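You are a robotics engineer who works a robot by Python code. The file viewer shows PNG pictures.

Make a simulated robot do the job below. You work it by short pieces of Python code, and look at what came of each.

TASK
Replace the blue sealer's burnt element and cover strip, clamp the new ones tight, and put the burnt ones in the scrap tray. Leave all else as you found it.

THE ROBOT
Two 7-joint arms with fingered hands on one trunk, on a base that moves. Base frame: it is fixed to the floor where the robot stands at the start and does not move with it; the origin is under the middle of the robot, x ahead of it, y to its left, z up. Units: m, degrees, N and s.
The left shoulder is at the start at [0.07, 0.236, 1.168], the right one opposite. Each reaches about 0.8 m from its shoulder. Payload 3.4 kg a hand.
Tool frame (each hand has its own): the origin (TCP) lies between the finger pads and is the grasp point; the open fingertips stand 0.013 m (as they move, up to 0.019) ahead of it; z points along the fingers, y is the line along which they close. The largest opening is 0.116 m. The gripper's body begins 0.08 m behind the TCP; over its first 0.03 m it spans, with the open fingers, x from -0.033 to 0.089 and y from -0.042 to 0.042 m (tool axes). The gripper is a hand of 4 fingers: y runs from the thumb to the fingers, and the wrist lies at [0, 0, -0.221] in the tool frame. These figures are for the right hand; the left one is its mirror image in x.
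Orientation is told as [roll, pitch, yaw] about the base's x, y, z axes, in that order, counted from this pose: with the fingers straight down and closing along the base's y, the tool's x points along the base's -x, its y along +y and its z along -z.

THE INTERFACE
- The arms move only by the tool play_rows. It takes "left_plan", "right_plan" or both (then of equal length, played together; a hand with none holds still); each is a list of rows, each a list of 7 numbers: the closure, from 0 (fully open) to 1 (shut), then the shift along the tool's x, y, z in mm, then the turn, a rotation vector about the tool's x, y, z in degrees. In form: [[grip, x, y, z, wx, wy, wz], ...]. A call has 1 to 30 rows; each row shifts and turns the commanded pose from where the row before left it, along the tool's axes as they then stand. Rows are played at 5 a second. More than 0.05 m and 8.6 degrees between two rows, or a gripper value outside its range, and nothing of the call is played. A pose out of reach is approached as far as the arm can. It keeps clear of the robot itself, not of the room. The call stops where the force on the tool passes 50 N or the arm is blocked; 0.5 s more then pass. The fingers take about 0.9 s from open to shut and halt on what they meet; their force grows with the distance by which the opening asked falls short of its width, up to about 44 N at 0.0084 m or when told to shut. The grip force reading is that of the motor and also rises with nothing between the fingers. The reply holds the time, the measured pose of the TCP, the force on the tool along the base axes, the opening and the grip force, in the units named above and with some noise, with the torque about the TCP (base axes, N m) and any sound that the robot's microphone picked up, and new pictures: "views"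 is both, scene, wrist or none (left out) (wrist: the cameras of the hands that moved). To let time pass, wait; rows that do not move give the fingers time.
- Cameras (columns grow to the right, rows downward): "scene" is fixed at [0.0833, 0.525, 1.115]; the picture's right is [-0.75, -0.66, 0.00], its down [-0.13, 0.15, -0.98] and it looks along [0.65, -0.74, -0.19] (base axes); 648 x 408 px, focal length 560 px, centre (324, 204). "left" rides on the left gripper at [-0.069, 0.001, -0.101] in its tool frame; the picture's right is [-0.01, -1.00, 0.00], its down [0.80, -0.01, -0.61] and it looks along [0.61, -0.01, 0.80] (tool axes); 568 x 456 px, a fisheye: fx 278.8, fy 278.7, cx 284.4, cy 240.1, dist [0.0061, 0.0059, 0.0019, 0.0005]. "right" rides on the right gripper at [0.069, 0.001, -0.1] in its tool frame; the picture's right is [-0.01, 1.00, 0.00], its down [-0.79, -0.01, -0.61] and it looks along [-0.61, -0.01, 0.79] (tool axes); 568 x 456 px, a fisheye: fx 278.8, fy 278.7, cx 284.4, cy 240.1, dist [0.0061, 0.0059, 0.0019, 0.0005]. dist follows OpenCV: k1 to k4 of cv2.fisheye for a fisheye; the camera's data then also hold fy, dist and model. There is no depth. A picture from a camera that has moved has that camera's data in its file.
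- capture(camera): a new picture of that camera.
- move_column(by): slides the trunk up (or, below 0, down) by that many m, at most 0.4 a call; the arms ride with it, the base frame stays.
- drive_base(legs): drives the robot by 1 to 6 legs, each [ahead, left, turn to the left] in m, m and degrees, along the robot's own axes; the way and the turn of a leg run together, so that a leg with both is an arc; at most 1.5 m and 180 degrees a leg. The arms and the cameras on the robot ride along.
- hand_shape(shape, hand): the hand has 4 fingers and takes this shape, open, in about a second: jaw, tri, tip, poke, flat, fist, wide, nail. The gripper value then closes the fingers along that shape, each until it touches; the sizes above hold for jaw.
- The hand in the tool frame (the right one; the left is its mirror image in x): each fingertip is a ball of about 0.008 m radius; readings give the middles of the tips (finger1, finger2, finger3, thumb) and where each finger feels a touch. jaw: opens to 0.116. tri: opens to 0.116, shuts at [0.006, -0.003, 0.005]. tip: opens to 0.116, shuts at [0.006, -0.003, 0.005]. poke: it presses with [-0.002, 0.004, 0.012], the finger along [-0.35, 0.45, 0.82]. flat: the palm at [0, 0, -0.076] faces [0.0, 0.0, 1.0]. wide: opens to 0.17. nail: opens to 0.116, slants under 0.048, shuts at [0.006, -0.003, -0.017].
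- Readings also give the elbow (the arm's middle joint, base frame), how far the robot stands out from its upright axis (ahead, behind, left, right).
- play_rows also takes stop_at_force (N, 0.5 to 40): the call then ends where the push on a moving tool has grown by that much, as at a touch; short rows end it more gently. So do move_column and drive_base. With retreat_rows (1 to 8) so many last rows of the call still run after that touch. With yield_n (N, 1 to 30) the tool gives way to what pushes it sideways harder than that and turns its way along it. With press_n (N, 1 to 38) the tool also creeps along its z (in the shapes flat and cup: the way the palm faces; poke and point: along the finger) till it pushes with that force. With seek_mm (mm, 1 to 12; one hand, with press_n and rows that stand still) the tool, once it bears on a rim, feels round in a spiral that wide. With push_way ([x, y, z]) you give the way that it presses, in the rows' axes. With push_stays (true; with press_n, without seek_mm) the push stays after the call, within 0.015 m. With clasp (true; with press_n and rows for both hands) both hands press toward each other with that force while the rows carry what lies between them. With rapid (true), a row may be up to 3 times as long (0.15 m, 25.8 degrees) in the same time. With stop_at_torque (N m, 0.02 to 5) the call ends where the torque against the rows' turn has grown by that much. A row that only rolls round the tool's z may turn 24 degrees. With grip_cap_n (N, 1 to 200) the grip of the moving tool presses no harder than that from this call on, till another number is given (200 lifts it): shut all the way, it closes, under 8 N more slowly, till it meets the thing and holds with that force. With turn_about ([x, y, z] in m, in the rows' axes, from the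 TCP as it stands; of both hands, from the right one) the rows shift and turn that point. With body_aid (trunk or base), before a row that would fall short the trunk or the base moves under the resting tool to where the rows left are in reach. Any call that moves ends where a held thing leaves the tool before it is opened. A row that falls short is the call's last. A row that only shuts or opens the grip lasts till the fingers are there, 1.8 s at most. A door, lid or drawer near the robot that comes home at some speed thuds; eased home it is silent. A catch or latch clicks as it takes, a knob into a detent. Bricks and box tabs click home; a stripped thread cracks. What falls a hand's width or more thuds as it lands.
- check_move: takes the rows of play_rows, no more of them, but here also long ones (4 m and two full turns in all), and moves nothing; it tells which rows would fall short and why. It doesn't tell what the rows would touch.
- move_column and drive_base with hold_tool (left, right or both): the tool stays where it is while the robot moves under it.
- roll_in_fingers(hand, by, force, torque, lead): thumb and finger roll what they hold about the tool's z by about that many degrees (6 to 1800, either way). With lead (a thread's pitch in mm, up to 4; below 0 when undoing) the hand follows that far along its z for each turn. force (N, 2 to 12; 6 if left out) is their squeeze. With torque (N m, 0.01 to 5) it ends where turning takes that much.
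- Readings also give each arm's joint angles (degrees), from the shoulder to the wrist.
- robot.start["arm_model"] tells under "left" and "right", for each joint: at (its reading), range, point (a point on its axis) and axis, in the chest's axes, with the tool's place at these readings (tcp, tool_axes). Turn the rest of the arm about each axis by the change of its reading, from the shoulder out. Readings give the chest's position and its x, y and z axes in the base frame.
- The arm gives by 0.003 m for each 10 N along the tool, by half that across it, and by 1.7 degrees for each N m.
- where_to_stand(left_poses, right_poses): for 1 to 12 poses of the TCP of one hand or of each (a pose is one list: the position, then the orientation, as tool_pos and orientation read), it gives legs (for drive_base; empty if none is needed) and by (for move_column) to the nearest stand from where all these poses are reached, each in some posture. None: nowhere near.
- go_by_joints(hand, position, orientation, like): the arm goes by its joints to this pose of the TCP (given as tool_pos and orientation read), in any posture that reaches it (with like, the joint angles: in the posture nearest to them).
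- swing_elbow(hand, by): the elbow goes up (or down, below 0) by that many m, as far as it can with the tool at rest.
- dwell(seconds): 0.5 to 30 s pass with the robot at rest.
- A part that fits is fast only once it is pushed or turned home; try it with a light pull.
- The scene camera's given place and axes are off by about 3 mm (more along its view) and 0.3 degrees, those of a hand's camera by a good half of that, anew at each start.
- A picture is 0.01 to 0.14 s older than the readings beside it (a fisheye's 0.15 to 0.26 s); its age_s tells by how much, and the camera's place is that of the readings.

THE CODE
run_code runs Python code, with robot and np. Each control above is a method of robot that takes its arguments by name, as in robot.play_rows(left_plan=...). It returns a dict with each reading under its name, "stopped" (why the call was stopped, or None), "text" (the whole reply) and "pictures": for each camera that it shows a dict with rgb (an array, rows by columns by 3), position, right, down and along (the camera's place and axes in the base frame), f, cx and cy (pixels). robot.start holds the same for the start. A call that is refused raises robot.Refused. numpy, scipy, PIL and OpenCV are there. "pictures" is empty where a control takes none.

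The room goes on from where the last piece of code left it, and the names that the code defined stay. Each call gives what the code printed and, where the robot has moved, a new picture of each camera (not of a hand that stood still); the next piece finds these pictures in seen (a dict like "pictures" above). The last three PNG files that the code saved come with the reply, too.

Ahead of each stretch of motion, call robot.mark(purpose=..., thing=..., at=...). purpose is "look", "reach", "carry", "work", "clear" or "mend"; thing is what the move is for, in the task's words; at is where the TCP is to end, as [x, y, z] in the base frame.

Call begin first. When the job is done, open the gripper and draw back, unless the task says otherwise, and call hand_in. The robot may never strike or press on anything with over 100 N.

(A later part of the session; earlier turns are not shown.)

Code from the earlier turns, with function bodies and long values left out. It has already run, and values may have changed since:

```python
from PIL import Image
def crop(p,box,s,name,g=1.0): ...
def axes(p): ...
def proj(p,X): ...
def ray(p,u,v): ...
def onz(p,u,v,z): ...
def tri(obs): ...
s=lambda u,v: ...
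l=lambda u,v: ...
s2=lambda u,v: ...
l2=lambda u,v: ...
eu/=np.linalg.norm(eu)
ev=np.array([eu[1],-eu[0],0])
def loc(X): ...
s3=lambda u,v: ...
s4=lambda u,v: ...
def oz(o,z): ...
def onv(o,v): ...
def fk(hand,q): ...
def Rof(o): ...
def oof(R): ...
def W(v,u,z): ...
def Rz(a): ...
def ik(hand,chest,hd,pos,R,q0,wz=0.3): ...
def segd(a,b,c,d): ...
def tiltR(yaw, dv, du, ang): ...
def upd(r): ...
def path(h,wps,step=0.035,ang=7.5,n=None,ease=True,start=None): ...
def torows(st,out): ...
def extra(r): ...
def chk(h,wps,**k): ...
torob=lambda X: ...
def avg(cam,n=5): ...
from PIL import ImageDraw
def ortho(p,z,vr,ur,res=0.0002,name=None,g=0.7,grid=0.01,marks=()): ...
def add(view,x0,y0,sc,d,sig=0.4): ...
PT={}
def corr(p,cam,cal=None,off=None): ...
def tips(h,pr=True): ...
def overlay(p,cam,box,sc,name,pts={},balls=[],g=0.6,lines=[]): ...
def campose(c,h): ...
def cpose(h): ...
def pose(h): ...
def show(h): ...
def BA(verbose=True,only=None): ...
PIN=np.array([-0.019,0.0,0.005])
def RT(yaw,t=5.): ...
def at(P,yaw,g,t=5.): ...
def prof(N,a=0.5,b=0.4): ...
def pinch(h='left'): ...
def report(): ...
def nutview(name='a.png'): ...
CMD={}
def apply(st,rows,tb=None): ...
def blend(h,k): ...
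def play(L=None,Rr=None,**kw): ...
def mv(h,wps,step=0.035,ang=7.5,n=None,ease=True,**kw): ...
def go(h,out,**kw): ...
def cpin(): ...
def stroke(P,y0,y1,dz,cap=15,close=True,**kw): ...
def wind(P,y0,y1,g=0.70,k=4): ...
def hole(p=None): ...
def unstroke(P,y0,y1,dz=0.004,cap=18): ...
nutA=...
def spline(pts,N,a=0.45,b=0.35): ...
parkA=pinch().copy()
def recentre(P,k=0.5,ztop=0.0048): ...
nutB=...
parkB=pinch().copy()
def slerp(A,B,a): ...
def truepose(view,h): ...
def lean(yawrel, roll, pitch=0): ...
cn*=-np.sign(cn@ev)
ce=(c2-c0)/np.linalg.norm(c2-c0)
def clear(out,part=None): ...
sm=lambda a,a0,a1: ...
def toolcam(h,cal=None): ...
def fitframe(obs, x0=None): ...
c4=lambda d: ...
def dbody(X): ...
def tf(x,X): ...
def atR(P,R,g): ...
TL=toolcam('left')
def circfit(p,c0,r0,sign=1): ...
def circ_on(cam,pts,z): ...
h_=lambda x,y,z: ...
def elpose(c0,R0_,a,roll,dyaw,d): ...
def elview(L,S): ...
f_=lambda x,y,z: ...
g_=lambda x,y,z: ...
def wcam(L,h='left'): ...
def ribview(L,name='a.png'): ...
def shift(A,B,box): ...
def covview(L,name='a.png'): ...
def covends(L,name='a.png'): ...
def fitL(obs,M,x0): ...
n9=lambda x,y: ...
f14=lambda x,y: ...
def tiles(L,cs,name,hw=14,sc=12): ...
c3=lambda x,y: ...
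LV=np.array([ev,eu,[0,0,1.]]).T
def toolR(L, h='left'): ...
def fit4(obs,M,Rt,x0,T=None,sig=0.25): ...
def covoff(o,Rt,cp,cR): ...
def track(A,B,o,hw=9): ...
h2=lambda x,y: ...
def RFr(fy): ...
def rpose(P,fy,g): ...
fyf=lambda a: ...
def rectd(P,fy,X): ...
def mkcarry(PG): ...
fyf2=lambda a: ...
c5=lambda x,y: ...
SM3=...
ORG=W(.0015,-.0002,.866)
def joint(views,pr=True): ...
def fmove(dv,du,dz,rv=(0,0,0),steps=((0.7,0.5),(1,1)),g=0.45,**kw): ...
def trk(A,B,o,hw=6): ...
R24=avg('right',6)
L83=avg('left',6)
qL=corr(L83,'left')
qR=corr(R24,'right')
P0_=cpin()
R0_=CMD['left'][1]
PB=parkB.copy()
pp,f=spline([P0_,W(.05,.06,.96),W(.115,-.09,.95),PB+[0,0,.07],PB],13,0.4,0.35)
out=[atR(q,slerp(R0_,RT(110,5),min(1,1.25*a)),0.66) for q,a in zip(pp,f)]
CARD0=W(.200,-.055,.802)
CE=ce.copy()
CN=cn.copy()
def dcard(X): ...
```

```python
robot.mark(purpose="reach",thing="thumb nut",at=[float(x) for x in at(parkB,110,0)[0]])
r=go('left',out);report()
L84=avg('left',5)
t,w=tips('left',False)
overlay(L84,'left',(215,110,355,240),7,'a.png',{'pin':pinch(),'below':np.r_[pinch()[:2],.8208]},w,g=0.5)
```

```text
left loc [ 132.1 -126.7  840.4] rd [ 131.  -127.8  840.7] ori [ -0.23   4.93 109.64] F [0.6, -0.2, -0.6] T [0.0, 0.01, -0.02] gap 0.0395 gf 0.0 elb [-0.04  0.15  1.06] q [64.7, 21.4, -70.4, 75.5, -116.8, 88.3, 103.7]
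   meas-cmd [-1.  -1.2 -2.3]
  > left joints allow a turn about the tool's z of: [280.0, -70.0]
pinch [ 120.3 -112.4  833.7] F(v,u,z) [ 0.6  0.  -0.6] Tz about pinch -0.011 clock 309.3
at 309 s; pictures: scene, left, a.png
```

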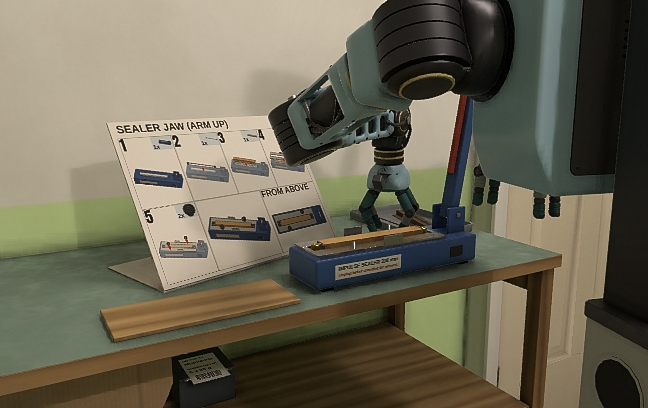

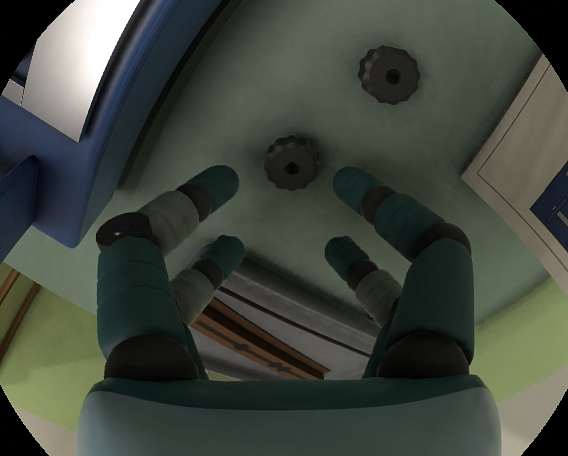

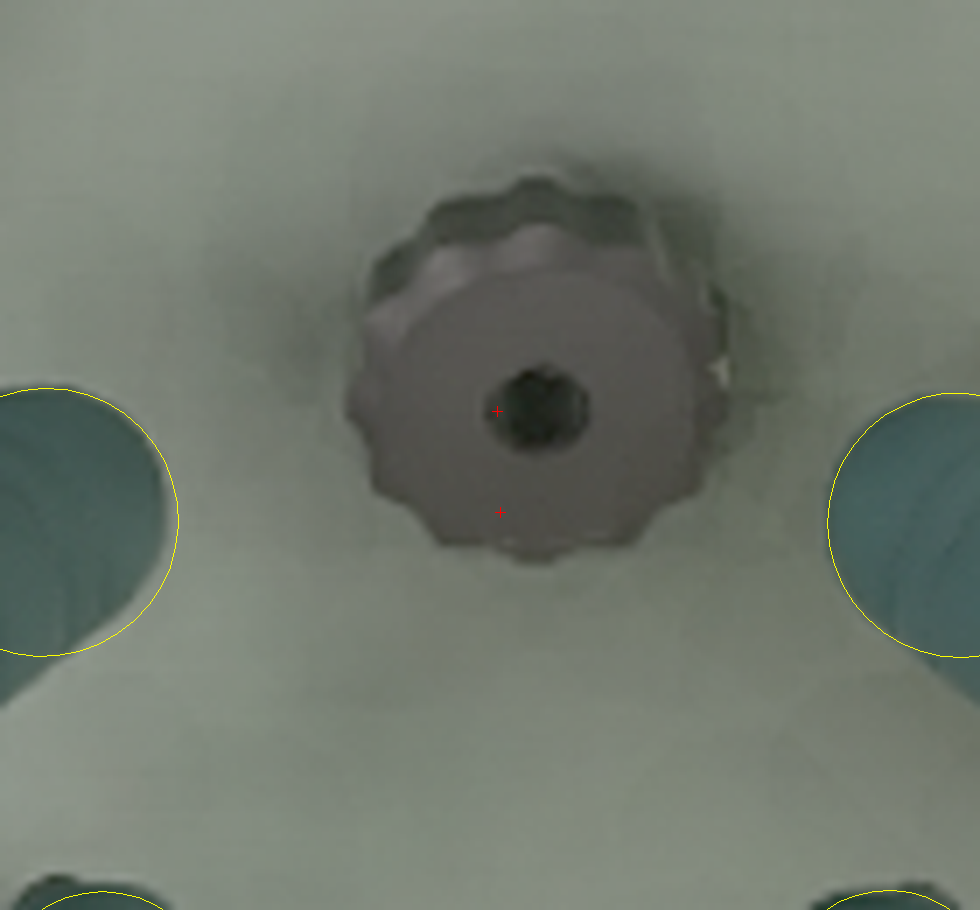

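```python
cam=wcam(L84);N_=onz(cam,291.9,168.4,.8208);print((1000*loc(N_)).round(1))
NA=onz(cam,392.5,77,.8208);print('nut A',(1000*loc(NA)).round(1))
for z_ in (.819,.8208,.823): print(z_,1000*np.linalg.norm(onz(cam,215+346/7,110+405/7,z_-.002)-onz(cam,215+728/7,110+405/7,z_-.002)))
P0_=cpin();err=P0_-pinch()
PN=N_.copy();PN[2]=.8162;PN=PN+err
out=[at(P0_+(PN-P0_)*np.array([min(1,2*a)]*2+[a]),110+15*a,0.66+0.04*a) for a in prof(4,0.7,0.5)]
r=go('left',out);report()
L85=nutview('a.png');print(hole(L85))
```

```text
[ 122.2 -110.6  820.8]
nut A [124.4 -51.1 820.8]
0.819 25.398583737432585
0.8208 25.004892302048248
0.823 24.52371388102275
left loc [ 136.5 -122.4  823.9] rd [ 137.6 -124.   823.7] ori [ -0.14   5.05 124.54] F [-0.5, 0.3, -0.2] T [0.0, -0.01, 0.02] gap 0.0337 gf 0.1 elb [-0.04  0.15  1.05] q [62.8, 20.9, -69.9, 74.0, -119.7, 87.2, 117.5]
   meas-cmd [-1.5 -2.  -0.6]
  > left joints allow a turn about the tool's z of: [290.0, -70.0]
pinch [ 121.5 -111.6  817.3] F(v,u,z) [-0.6  0.1 -0.2] Tz about pinch 0.016 clock 310.6
(np.float64(286.2880794701987), np.float64(187.0496688741722))
at 311 s; pictures: scene, left, a.png
```

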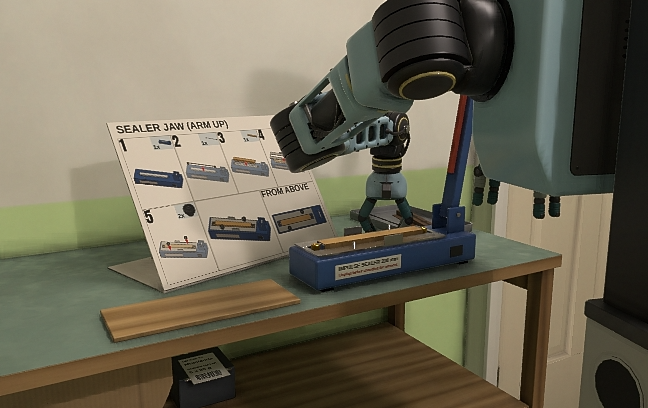

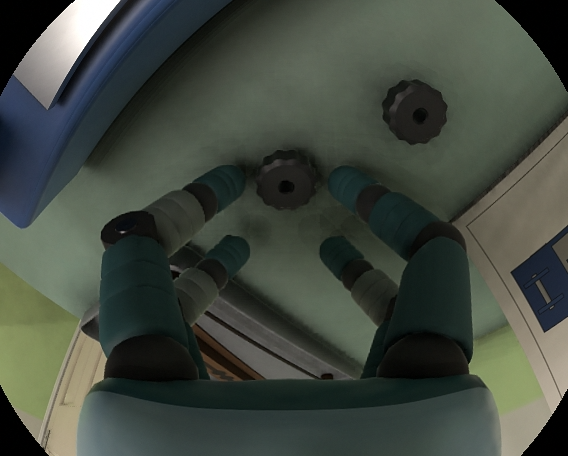

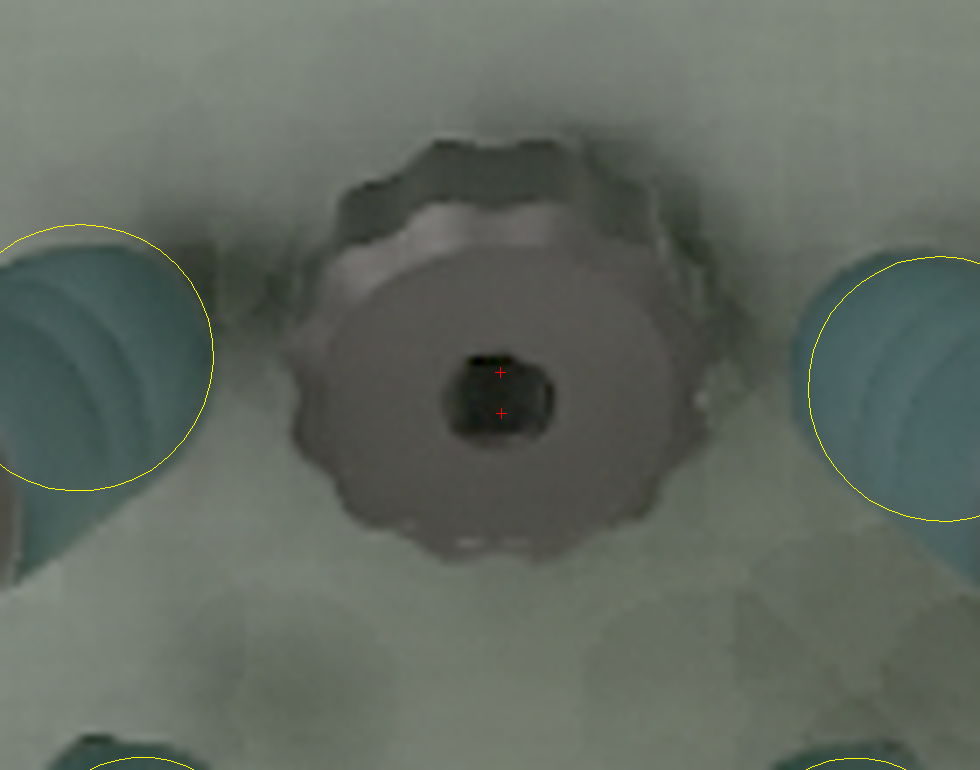

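```python
P0_=cpin();y0=oof(CMD['left'][1])[2]
r=go('left',[at(P0_-[0,0,.0004],y0,1.0)]*3,grip_cap_n=18);report();print(r.get('left_touch'))
t_=r.get('left_touch');assert t_ and t_[0] is not None and t_[3] is not None
L86=nutview('b.png');print(hole(L86))
P0_=cpin()
PS=W(.0354,-.0595,.904)
pp,f=spline([P0_,P0_+[0,0,.09],W(.07,-.08,.915),PS],9,0.35,0.35)
out=[at(q,y0+(152-y0)*sm(a,0.1,1),1.0) for q,a in zip(pp,f)]
for q in pp: print((1000*loc(q)).round(0),end=' ')
print(robot.check_move(left_plan=torows(CMD['left'],out))['text'][:60])
robot.mark(purpose="carry",thing="thumb nut",at=[float(x) for x in at(W(.0354,-.0595,.882),152,0)[0]])
r=go('left',out);report();print(r.get('left_touch'))
L87=avg('left',6);S87=avg('scene',5);R25=avg('right',5)
t,w=tips('left',False)
overlay(L87,'left',(215,100,355,240),7,'a.png',{'top':np.r_[pinch()[:2],.873],'base':np.r_[pinch()[:2],.860]},w,g=0.5);print(hole(L87))
```

```text
left loc [ 136.7 -122.2  824.2] rd [ 137.8 -123.7  824. ] ori [ -0.17   5.07 124.52] F [0.0, 0.2, 0.3] T [0.01, -0.01, 0.02] gap 0.0151 gf 7.5 elb [-0.04  0.15  1.05] q [62.8, 21.0, -69.9, 74.0, -119.7, 87.2, 117.5]
   meas-cmd [-1.  -1.3  0.3]
  > left_touch: [[-0.017, 0.0123, 0.0053], -, -, [-0.0169, -0.0134, 0.004]]
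  > left joints allow a turn about the tool's z of: [290.0, -70.0]
pinch [ 121.7 -111.3  817.6] F(v,u,z) [-0.1  0.2  0.3] Tz about pinch 0.022 clock 312.2
[[-0.017, 0.0123, 0.0053], None, None, [-0.0169, -0.0134, 0.004]]
(np.float64(288.3235294117647), np.float64(188.4738562091503))
[ 122. -110.  825.] [ 120. -109.  845.] [ 116. -107.  865.] [ 107. -101.  883.] [ 94. -94. 897.] [ 77. -84. 905.] [ 59. -74. 908.] [ 41. -63. 906.] [ 35. -60. 904.] every row is in reach
left fingertips at the last pose, as n
left loc [ 55.1 -62.1 911.5] rd [ 55.1 -64.8 911.9] ori [ -0.28   5.01 151.72] F [0.4, -0.4, -0.4] T [0.03, 0.02, -0.02] gap 0.0148 gf 8.4 elb [-0.05  0.22  1.06] q [60.4, 36.2, -61.4, 108.5, -115.1, 104.6, 158.7]
   meas-cmd [1.4 0.  0.8]
  > left_touch: [[-0.0174, 0.0123, 0.0054], -, -, [-0.018, -0.014, 0.0043]]
  > left joints allow a turn about the tool's z of: [330.0, -20.0]
pinch [ 36.8 -59.3 904.8] F(v,u,z) [ 0.5 -0.2 -0.4] Tz about pinch -0.023 clock 314.6
[[-0.0174, 0.0123, 0.0054], None, None, [-0.018, -0.014, 0.0043]]
(np.float64(273.5816326530612), np.float64(204.72448979591837))
at 315 s; pictures: scene, left, b.png, a.png
```

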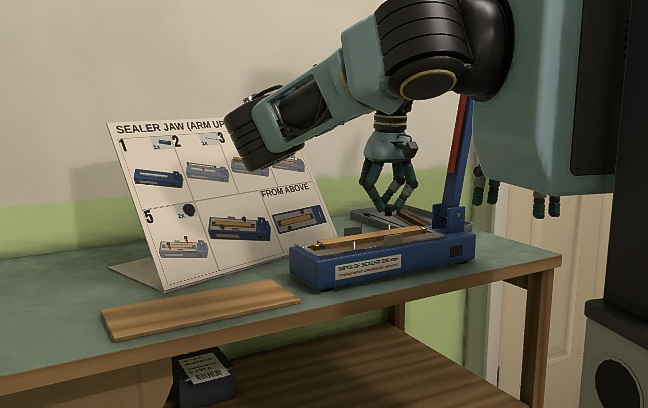

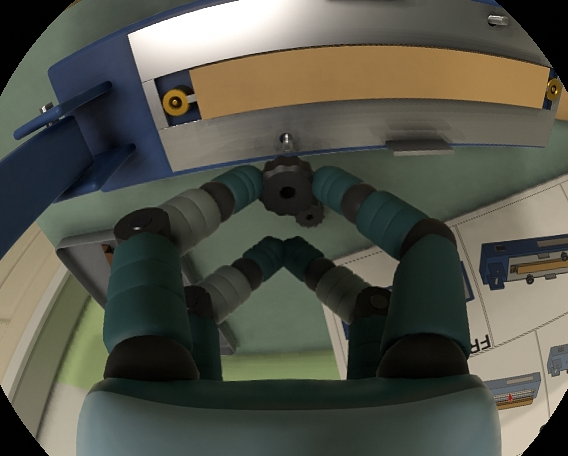

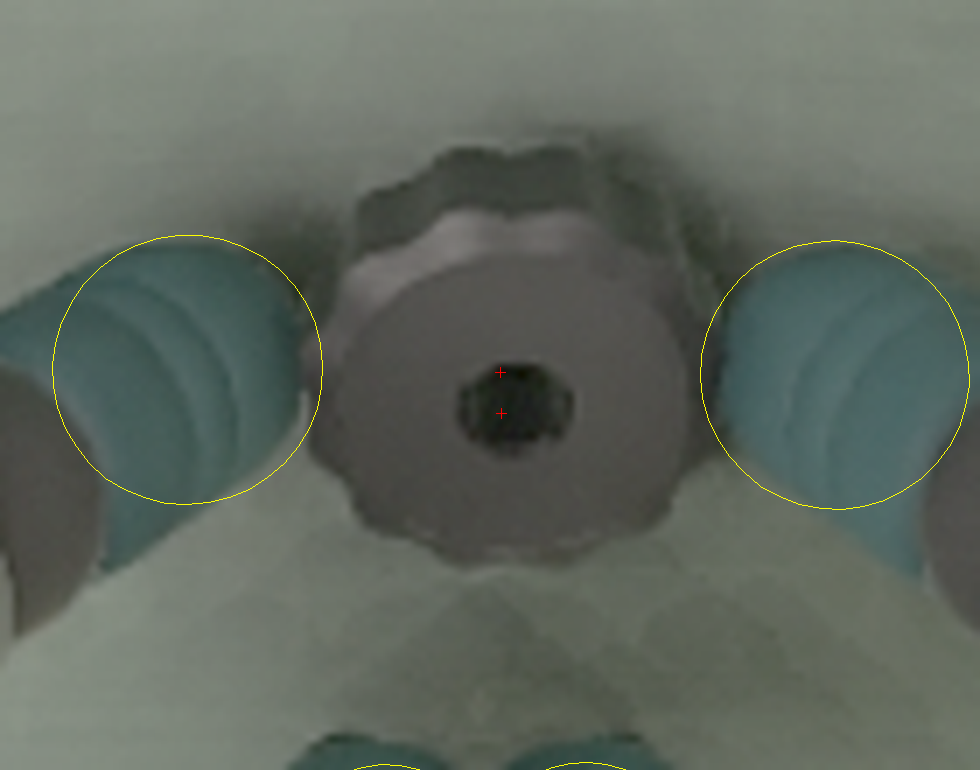

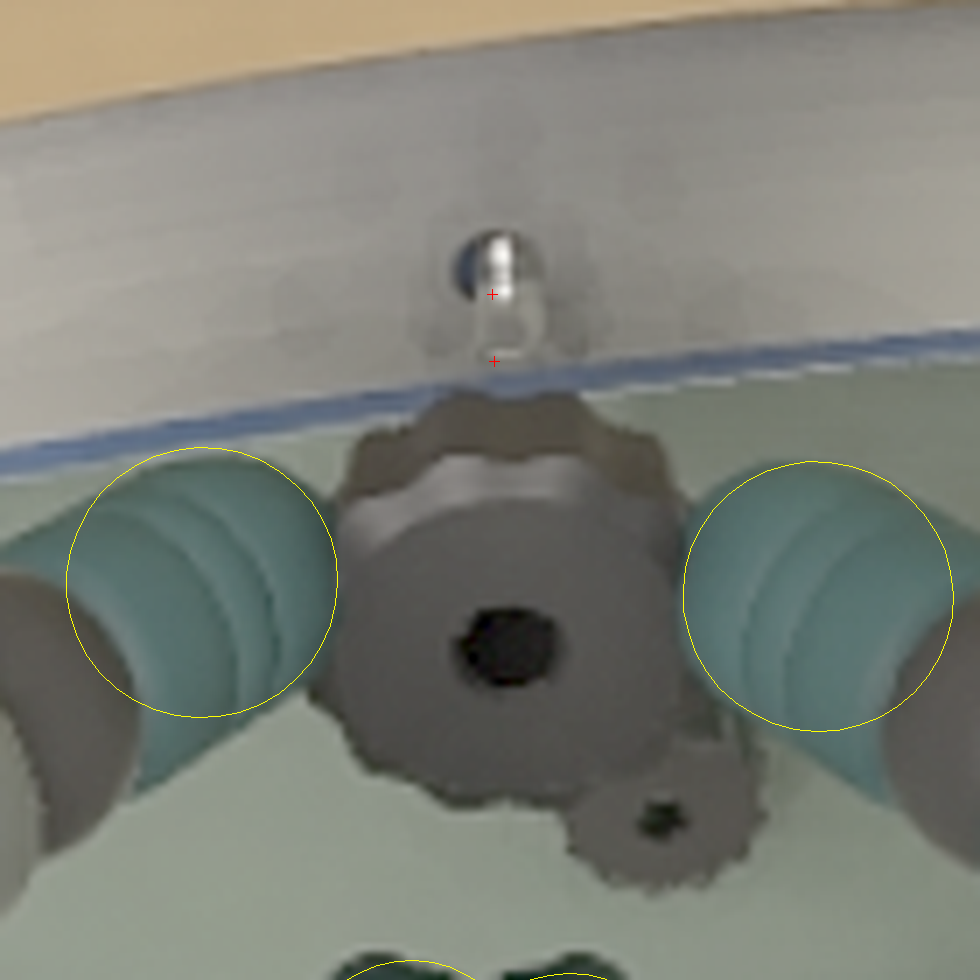

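```python
L88=avg('left',8)
print(shift(L87,L88,(270,175,305,205)))
oS={'P1':(553.5,89.5),'P2':(175.3,102.7),'A':(504,20.5),'B':(287.4,147.1)}
tiles(L88,list(oS.values())+[(287.7,192.4)],'a.png')
a=crop(S87,(368,200,412,245),14,'b.png',0.6);b=crop(R25,(35,205,95,265),10,'b.png',0.6)
im=Image.new('RGB',(a.width+b.width,max(a.height,b.height)));im.paste(a,(0,0));im.paste(b,(a.width,0));im.save('b.png')
cam=wcam(L88);pz=pinch()[2]
for dz in (.0025,.0036,.0047): print('nut',dz,(1000*loc(onz(cam,287.7,192.4,pz+dz))).round(2))
for z_ in (.872,.873,.874): print('stud',z_,(1000*loc(onz(cam,287.4,147.1,z_))).round(2))
print('pinch',(1000*loc(pinch())).round(2))
ims=[crop(L_,(245,140,330,225),6,'c.png',0.45) for L_ in (L85,L86,L88)]
im=Image.new('RGB',(ims[0].width*3,ims[0].height))
for k,i in enumerate(ims): im.paste(i,(k*i.width,0))
im.save('c.png')
```

```text
(array([0., 0.]), 1.0)
nut 0.0025 [ 39.78 -59.26 907.33]
nut 0.0036 [ 39.08 -59.19 908.43]
nut 0.0047 [ 38.38 -59.11 909.53]
stud 0.872 [ 34.86 -58.15 872.  ]
stud 0.873 [ 34.43 -58.11 873.  ]
stud 0.874 [ 34.   -58.07 874.  ]
pinch [ 36.85 -59.34 904.83]
at 315 s; pictures: a.png, b.png, c.png
```

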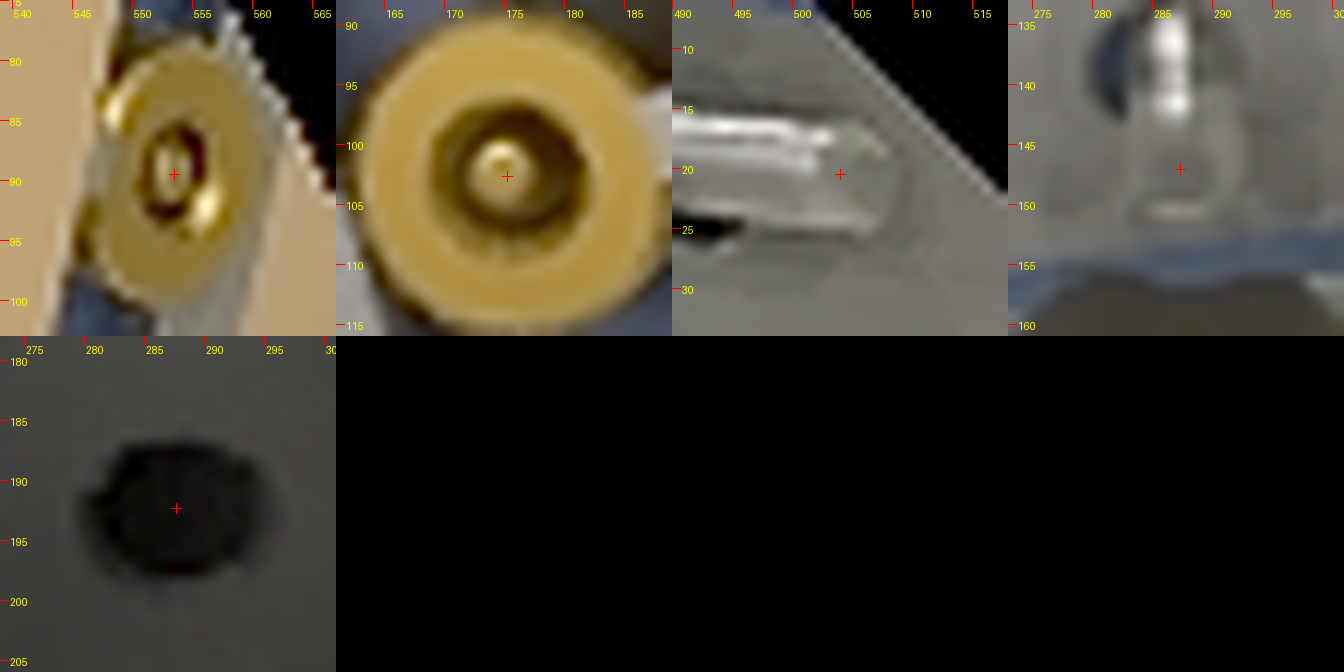

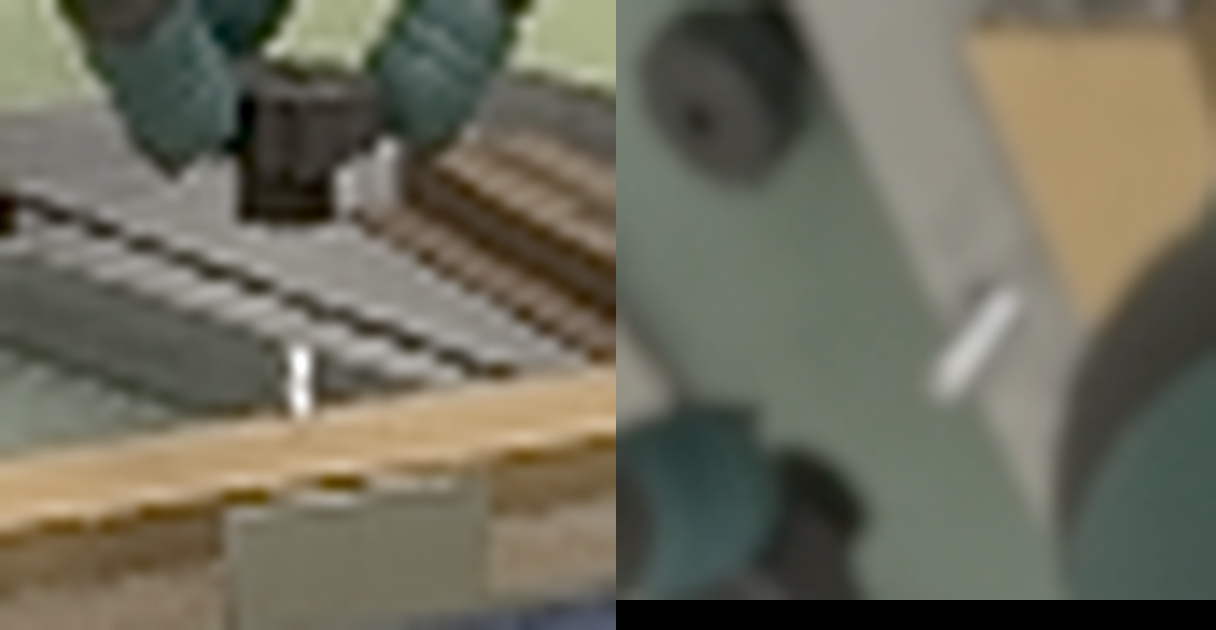

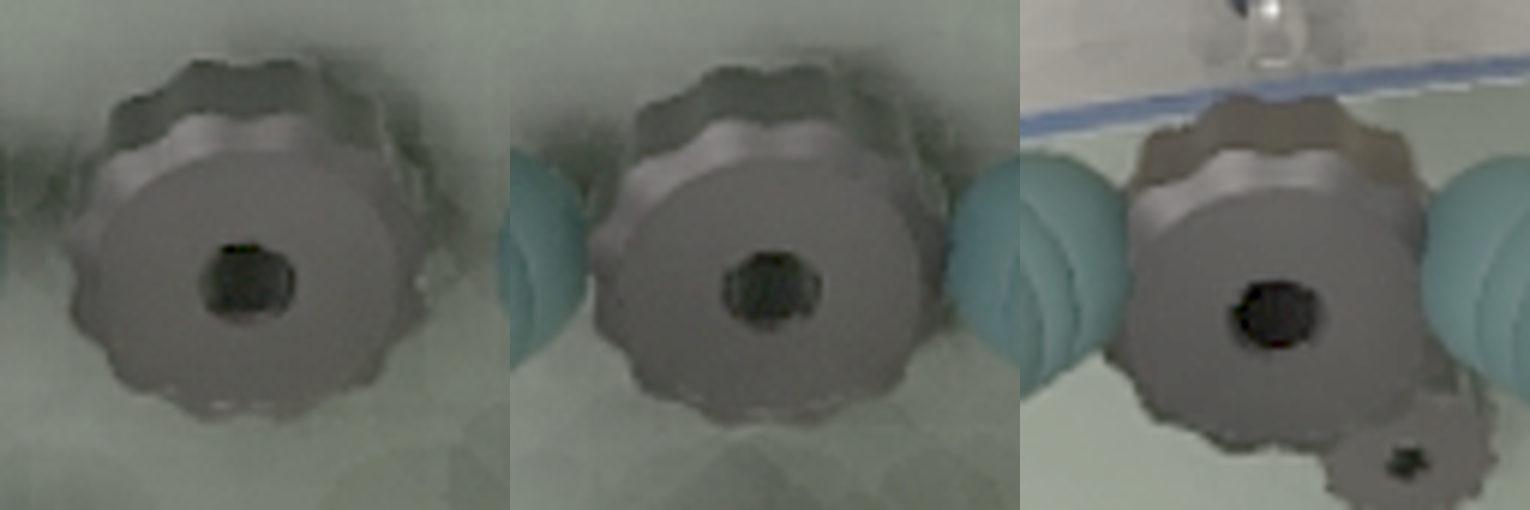

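```python
oS={'P1':(553.4,89.3),'P2':(175,102.5),'A':(505,21),'B':(287.6,147.3)}
sp,sR=fit4(oS,SM3,pose('left')[1],[-.05,-.05,.04])
P0_=cpin();y0=oof(CMD['left'][1])[2]
d=-0.0048*ev+0.0011*eu
out=[at(P0_+d*a+[0,0,-z_],y0,1.0) for a,z_ in [(.6,.005),(1,.011),(1,.0138)]]
r=go('left',out);report();print(r.get('left_touch'))
L89=avg('left',6);S89=avg('scene',6);R26=avg('right',5)
def sideview(S,R_,name='b.png'):
    a=crop(S,(368,205,412,245),14,name,0.6);b=crop(R_,(35,215,95,271),10,name,0.6)
    im=Image.new('RGB',(a.width+b.width,max(a.height,b.height)));im.paste(a,(0,0));im.paste(b,(a.width,0));im.save(name)
sideview(S89,R26)
crop(L89,(140,80,360,230),6,'a.png',0.5)
```

```text
pos [-66.55 -54.45  40.47] rot [ 0.35 -0.25  0.2 ] res [-0.9 -0.1  0.2 -0.2  0.7 -0.3 -0.2  0.5]
left loc [ 48.1 -60.8 897.1] rd [ 47.4 -63.  898.2] ori [ -0.22   5.11 151.74] F [0.4, -0.6, 0.8] T [0.01, 0.01, -0.01] gap 0.0148 gf 7.7 elb [-0.06  0.23  1.05] q [58.6, 37.0, -62.3, 109.7, -116.4, 103.1, 159.2]
   meas-cmd [-1.2  0.2  0.1]
  > left_touch: [[-0.0154, 0.0116, 0.0051], -, -, [-0.0165, -0.0144, 0.0042]]
  > left joints allow a turn about the tool's z of: [330.0, -20.0]
pinch [ 29.8 -58.1 890.4] F(v,u,z) [ 0.6 -0.4  0.8] Tz about pinch -0.016 clock 315.6
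[[-0.0154, 0.0116, 0.0051], None, None, [-0.0165, -0.0144, 0.0042]]
at 316 s; pictures: scene, left, b.png, a.png
```

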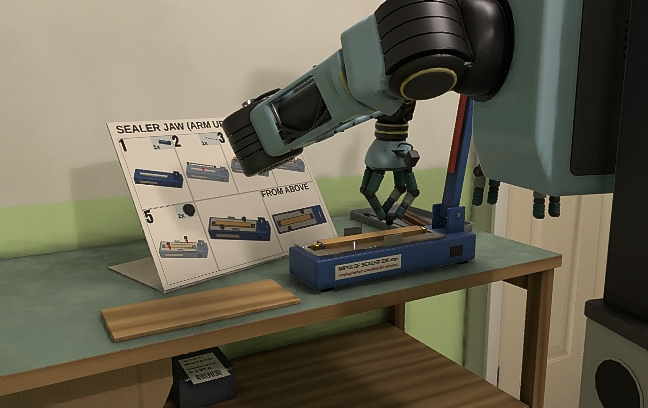

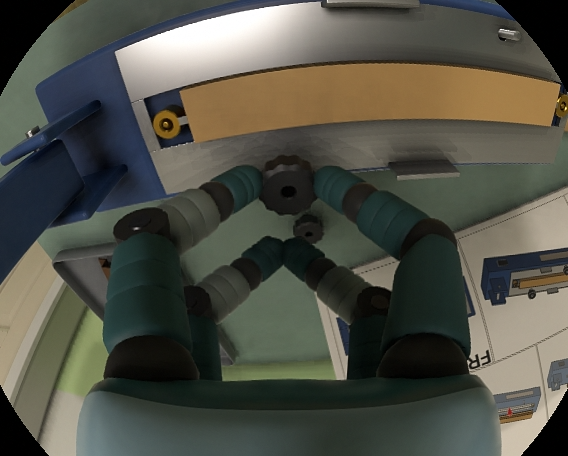

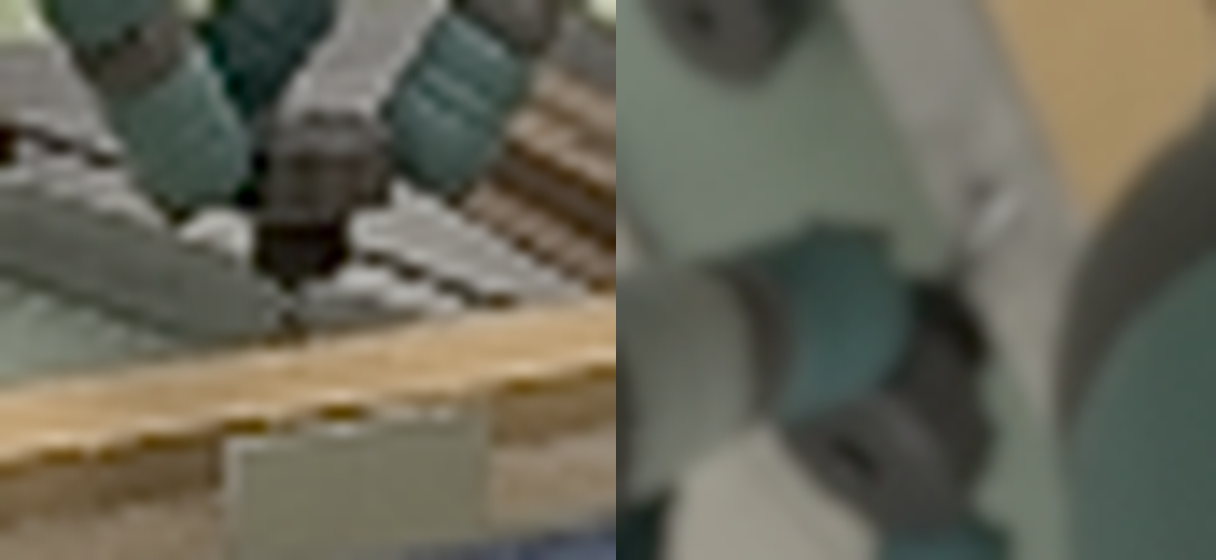

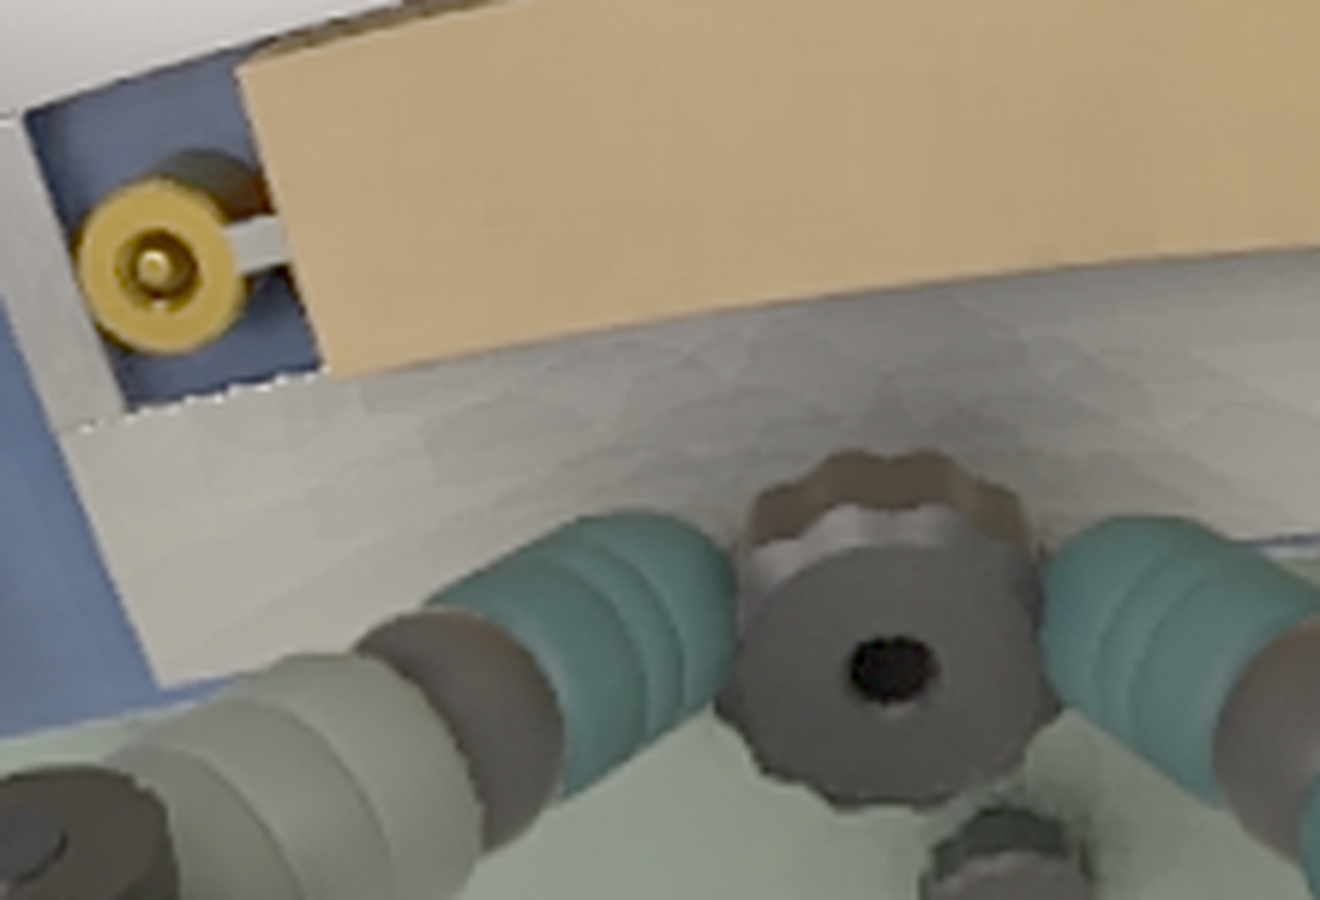

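```python
o89={'P1':(564,105.5),'P2':(165.7,124.4),'A':(517,36),'cFR':(195,143.3),'cNR':(179.6,91.3)}
tiles(L89,list(o89.values())+[(288.7,191.7)],'a.png')
o88=dict(oS);o88.update({'cFR':(202.5,119.7),'cNR':(188.7,71)})
tiles(L88,[o88['cFR'],o88['cNR']],'b.png')
```

```text
at 316 s; pictures: a.png, b.png
```

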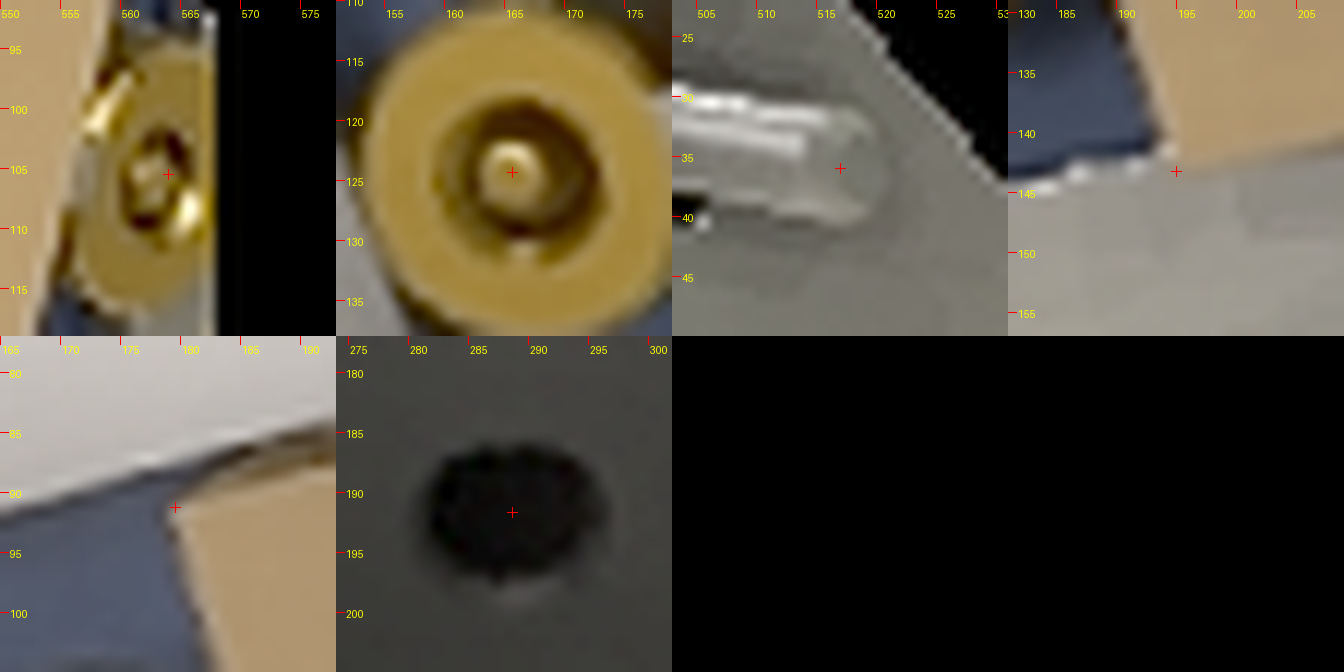

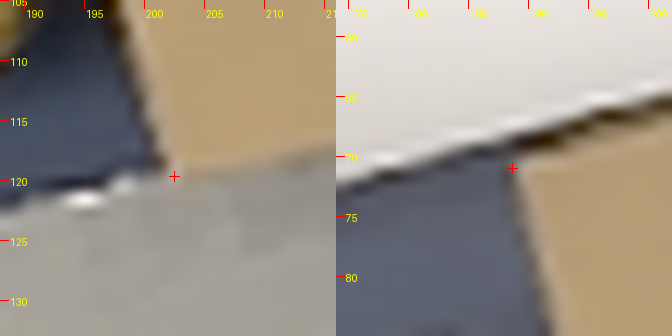

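```python
o88={'P1':(553.4,89.3),'P2':(175,102.5),'A':(505,21),'B':(287.6,147.3),'cFR':(202,119.7),'cNR':(188.7,70.3)}
o89={'P1':(562.5,106),'P2':(165.6,124.3),'A':(517.3,35.8),'cFR':(194.6,143.3),'cNR':(178.9,90.6)}
def selfmodel(o,L,M=SM3,keys=None):
    sp,sR=fit4({k:o[k] for k in (keys or o)},M,toolR(L),[-.05,-.05,.04]);M2=dict(M)
    for k in o:
        d=sR.T@ray(TL,*o[k]);o_=sR.T@(TL['position']-sp);M2[k]=tuple(o_+d*(M[k][2]-o_[2])/d[2])
    return M2,sp,sR
M88,sp,sR=selfmodel(o88,L88,keys=['P1','P2','A','B'])
sp,sR=fit4(o89,M88,toolR(L89),[-.05,-.05,.03])
Bt=sp+sR@np.array(M88['B']);print('stud top in tool',(Bt*1000).round(2),proj(TL,Bt))
def nuttop(uv,sp,sR,dz=.0036):
    zt=(sR.T@(PIN-sp))[2]+dz;d=sR.T@ray(TL,*uv);o_=sR.T@(TL['position']-sp);return o_+d*(zt-o_[2])/d[2]
for dz in (.0036,.0045): print('nut top - stud top',(1000*(nuttop((288.6,191.7),sp,sR,dz)-M88['B'])).round(2))
```

```text
pos [-66.55 -54.45  40.47] rot [ 0.35 -0.25  0.2 ] res [-0.9 -0.1  0.2 -0.2  0.7 -0.3 -0.2  0.5]
pos [-58.21 -53.27  28.09] rot [-0.05 -0.08  0.26] res [ 0.1 -0.3  0.   0.1  0.1  0.3 -0.1 -0.4 -0.1  0.2]
stud top in tool [-15.57   0.29  24.59] [[285.396  172.0924]]
nut top - stud top [-3.08  1.54 22.81]
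nut top - stud top [-3.65  1.6  23.71]
at 316 s; pictures: none, as the robot has not moved
```

```python
def circ(C,r,n=24): t=np.linspace(0,2*np.pi,n);return [C+r*(np.cos(a)*ev+np.sin(a)*eu) for a in t]
def nutlines(T): return [circ(T,.003),circ(T-[0,0,.002],.0125),circ(T-[0,0,.011],.0125),circ(T-[0,0,.020],.0063)]
# place the side cameras by the stud itself
def anchored(Lp,cam_,X,uv):
    q=corr(Lp,cam_);d=ray(q,*uv);s=np.linalg.norm(X-q['position']);q['position']=X-d/np.linalg.norm(d)*s;return q
BT=ORG+LV@np.array(SM3['B'])
qR=anchored(R26,'right',BT,(35+33.2,215+28.3));qS=anchored(S89,'scene',BT,(389.5,224.6))
def draw(q,L,box,sc,lines):
    im=crop(L,box,sc,'b.png',0.55);d=ImageDraw.Draw(im)
    for Ln in lines: d.line([tuple(x) for x in (proj(q,np.array(Ln))-box[:2])*sc],fill=(0,255,255))
    return im
T_=BT+LV@np.array([-.0031,.0015,.0228])
ls=nutlines(T_)+[[BT,BT-[0,0,.013]]]
a=draw(qS,S89,(374,207,406,237),20,ls);b=draw(qR,R26,(44,228,84,272),15,ls)
im=Image.new('RGB',(a.width+b.width,max(a.height,b.height)));im.paste(a,(0,0));im.paste(b,(a.width,0));im.save('b.png')
```

```text
at 316 s; pictures: b.png
```

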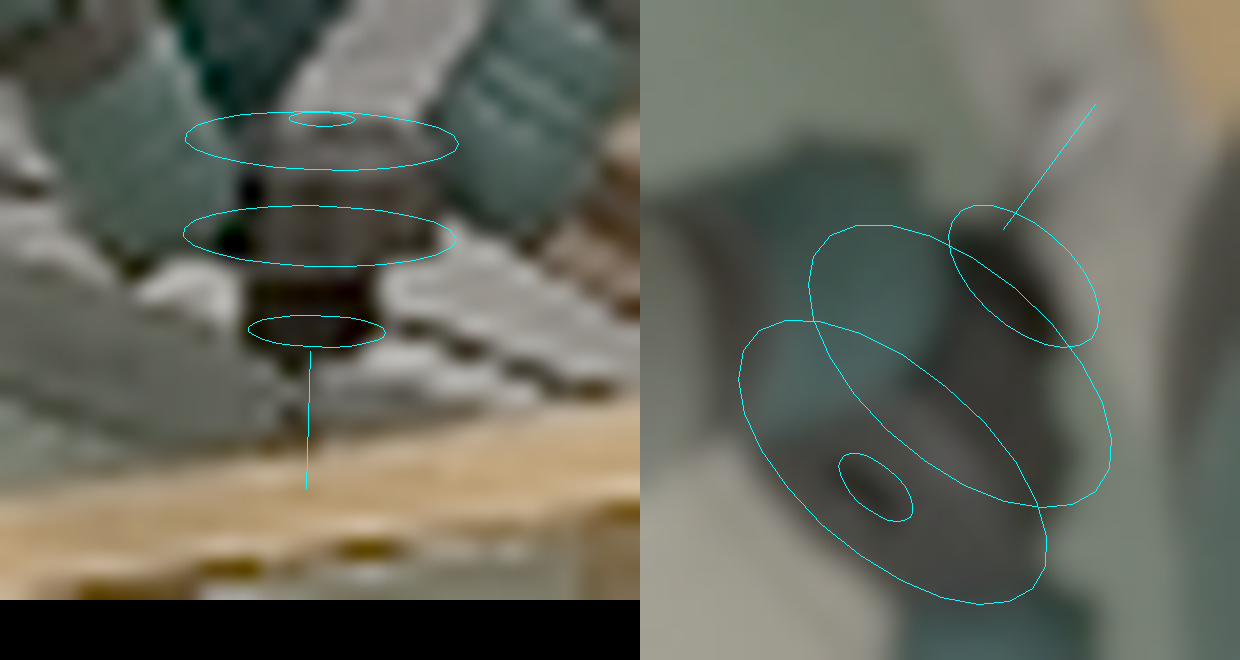

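```python
TA=W(.1244,-.0511,.8208)
qA=anchored(R26,'right',TA,(35+(701-616)/10,205+120/10))
a=draw(qA,R26,(28,196,68,236),15,nutlines(TA))
T2=BT+LV@np.array([0,0,.0208])
b=draw(qR,R26,(44,228,84,272),15,nutlines(T2))
im=Image.new('RGB',(a.width+b.width,max(a.height,b.height)));im.paste(a,(0,0));im.paste(b,(a.width,0));im.save('b.png')
print(loc(qR['position']),np.linalg.norm(qR['position']-BT))
```

```text
[-0.1692 -0.2213  1.04  ] 0.3095025568290371
at 316 s; pictures: b.png
```

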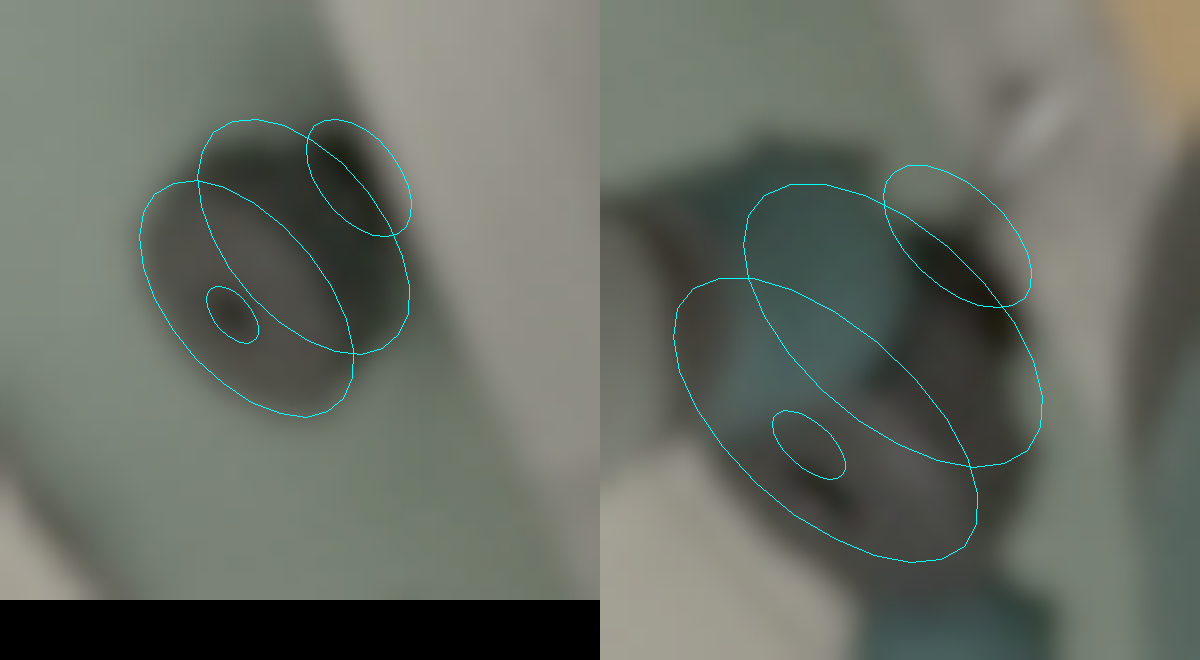

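```python
P0_=cpin();y0=oof(CMD['left'][1])[2]
d=0.0025*ev-0.0014*eu
out=[at(P0_+d*a+[0,0,-z_],y0,1.0) for a,z_ in [(1,.0005),(1,.002),(1,.0045),(1,.007),(1,.009),(1,.0105)]]
r=go('left',out,stop_at_force=2.0);report();print(r.get('left_touch'))
L90=avg('left',6);S90=avg('scene',6);R27=avg('right',5)
sideview(S90,R27)
crop(L90,(140,80,360,230),6,'a.png',0.5)
```

```text
left loc [ 51.1 -61.7 887.4] rd [ 50.2 -65.  887.4] ori [ -0.23   5.05 151.73] F [0.2, 0.4, -2.0] T [0.02, -0.04, -0.03] gap 0.0148 gf 8.6 elb [-0.06  0.22  1.05] q [57.9, 36.7, -63.1, 108.6, -117.5, 101.9, 158.6]
   meas-cmd [-0.4  0.6  0.9]
STOPPED stopped in row 6 (left hand): the force on the tool changed by as much as was asked; the commanded pose now lies on the row's line, as far along as the tool got
  > left_touch: [[-0.0159, 0.0115, 0.0048], -, -, [-0.0167, -0.0131, 0.0051]]
  > left joints allow a turn about the tool's z of: [330.0, -20.0]
  > stopped in row 6 (left hand): the force on the tool changed by as much as was asked; the commanded pose now lies on the row's line, as far along as the tool got
pinch [ 32.8 -59.  880.8] F(v,u,z) [ 0.1  0.4 -2. ] Tz about pinch -0.022 clock 317.7
[[-0.0159, 0.0115, 0.0048], None, None, [-0.0167, -0.0131, 0.0051]]
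at 318 s; pictures: scene, left, b.png, a.png
```

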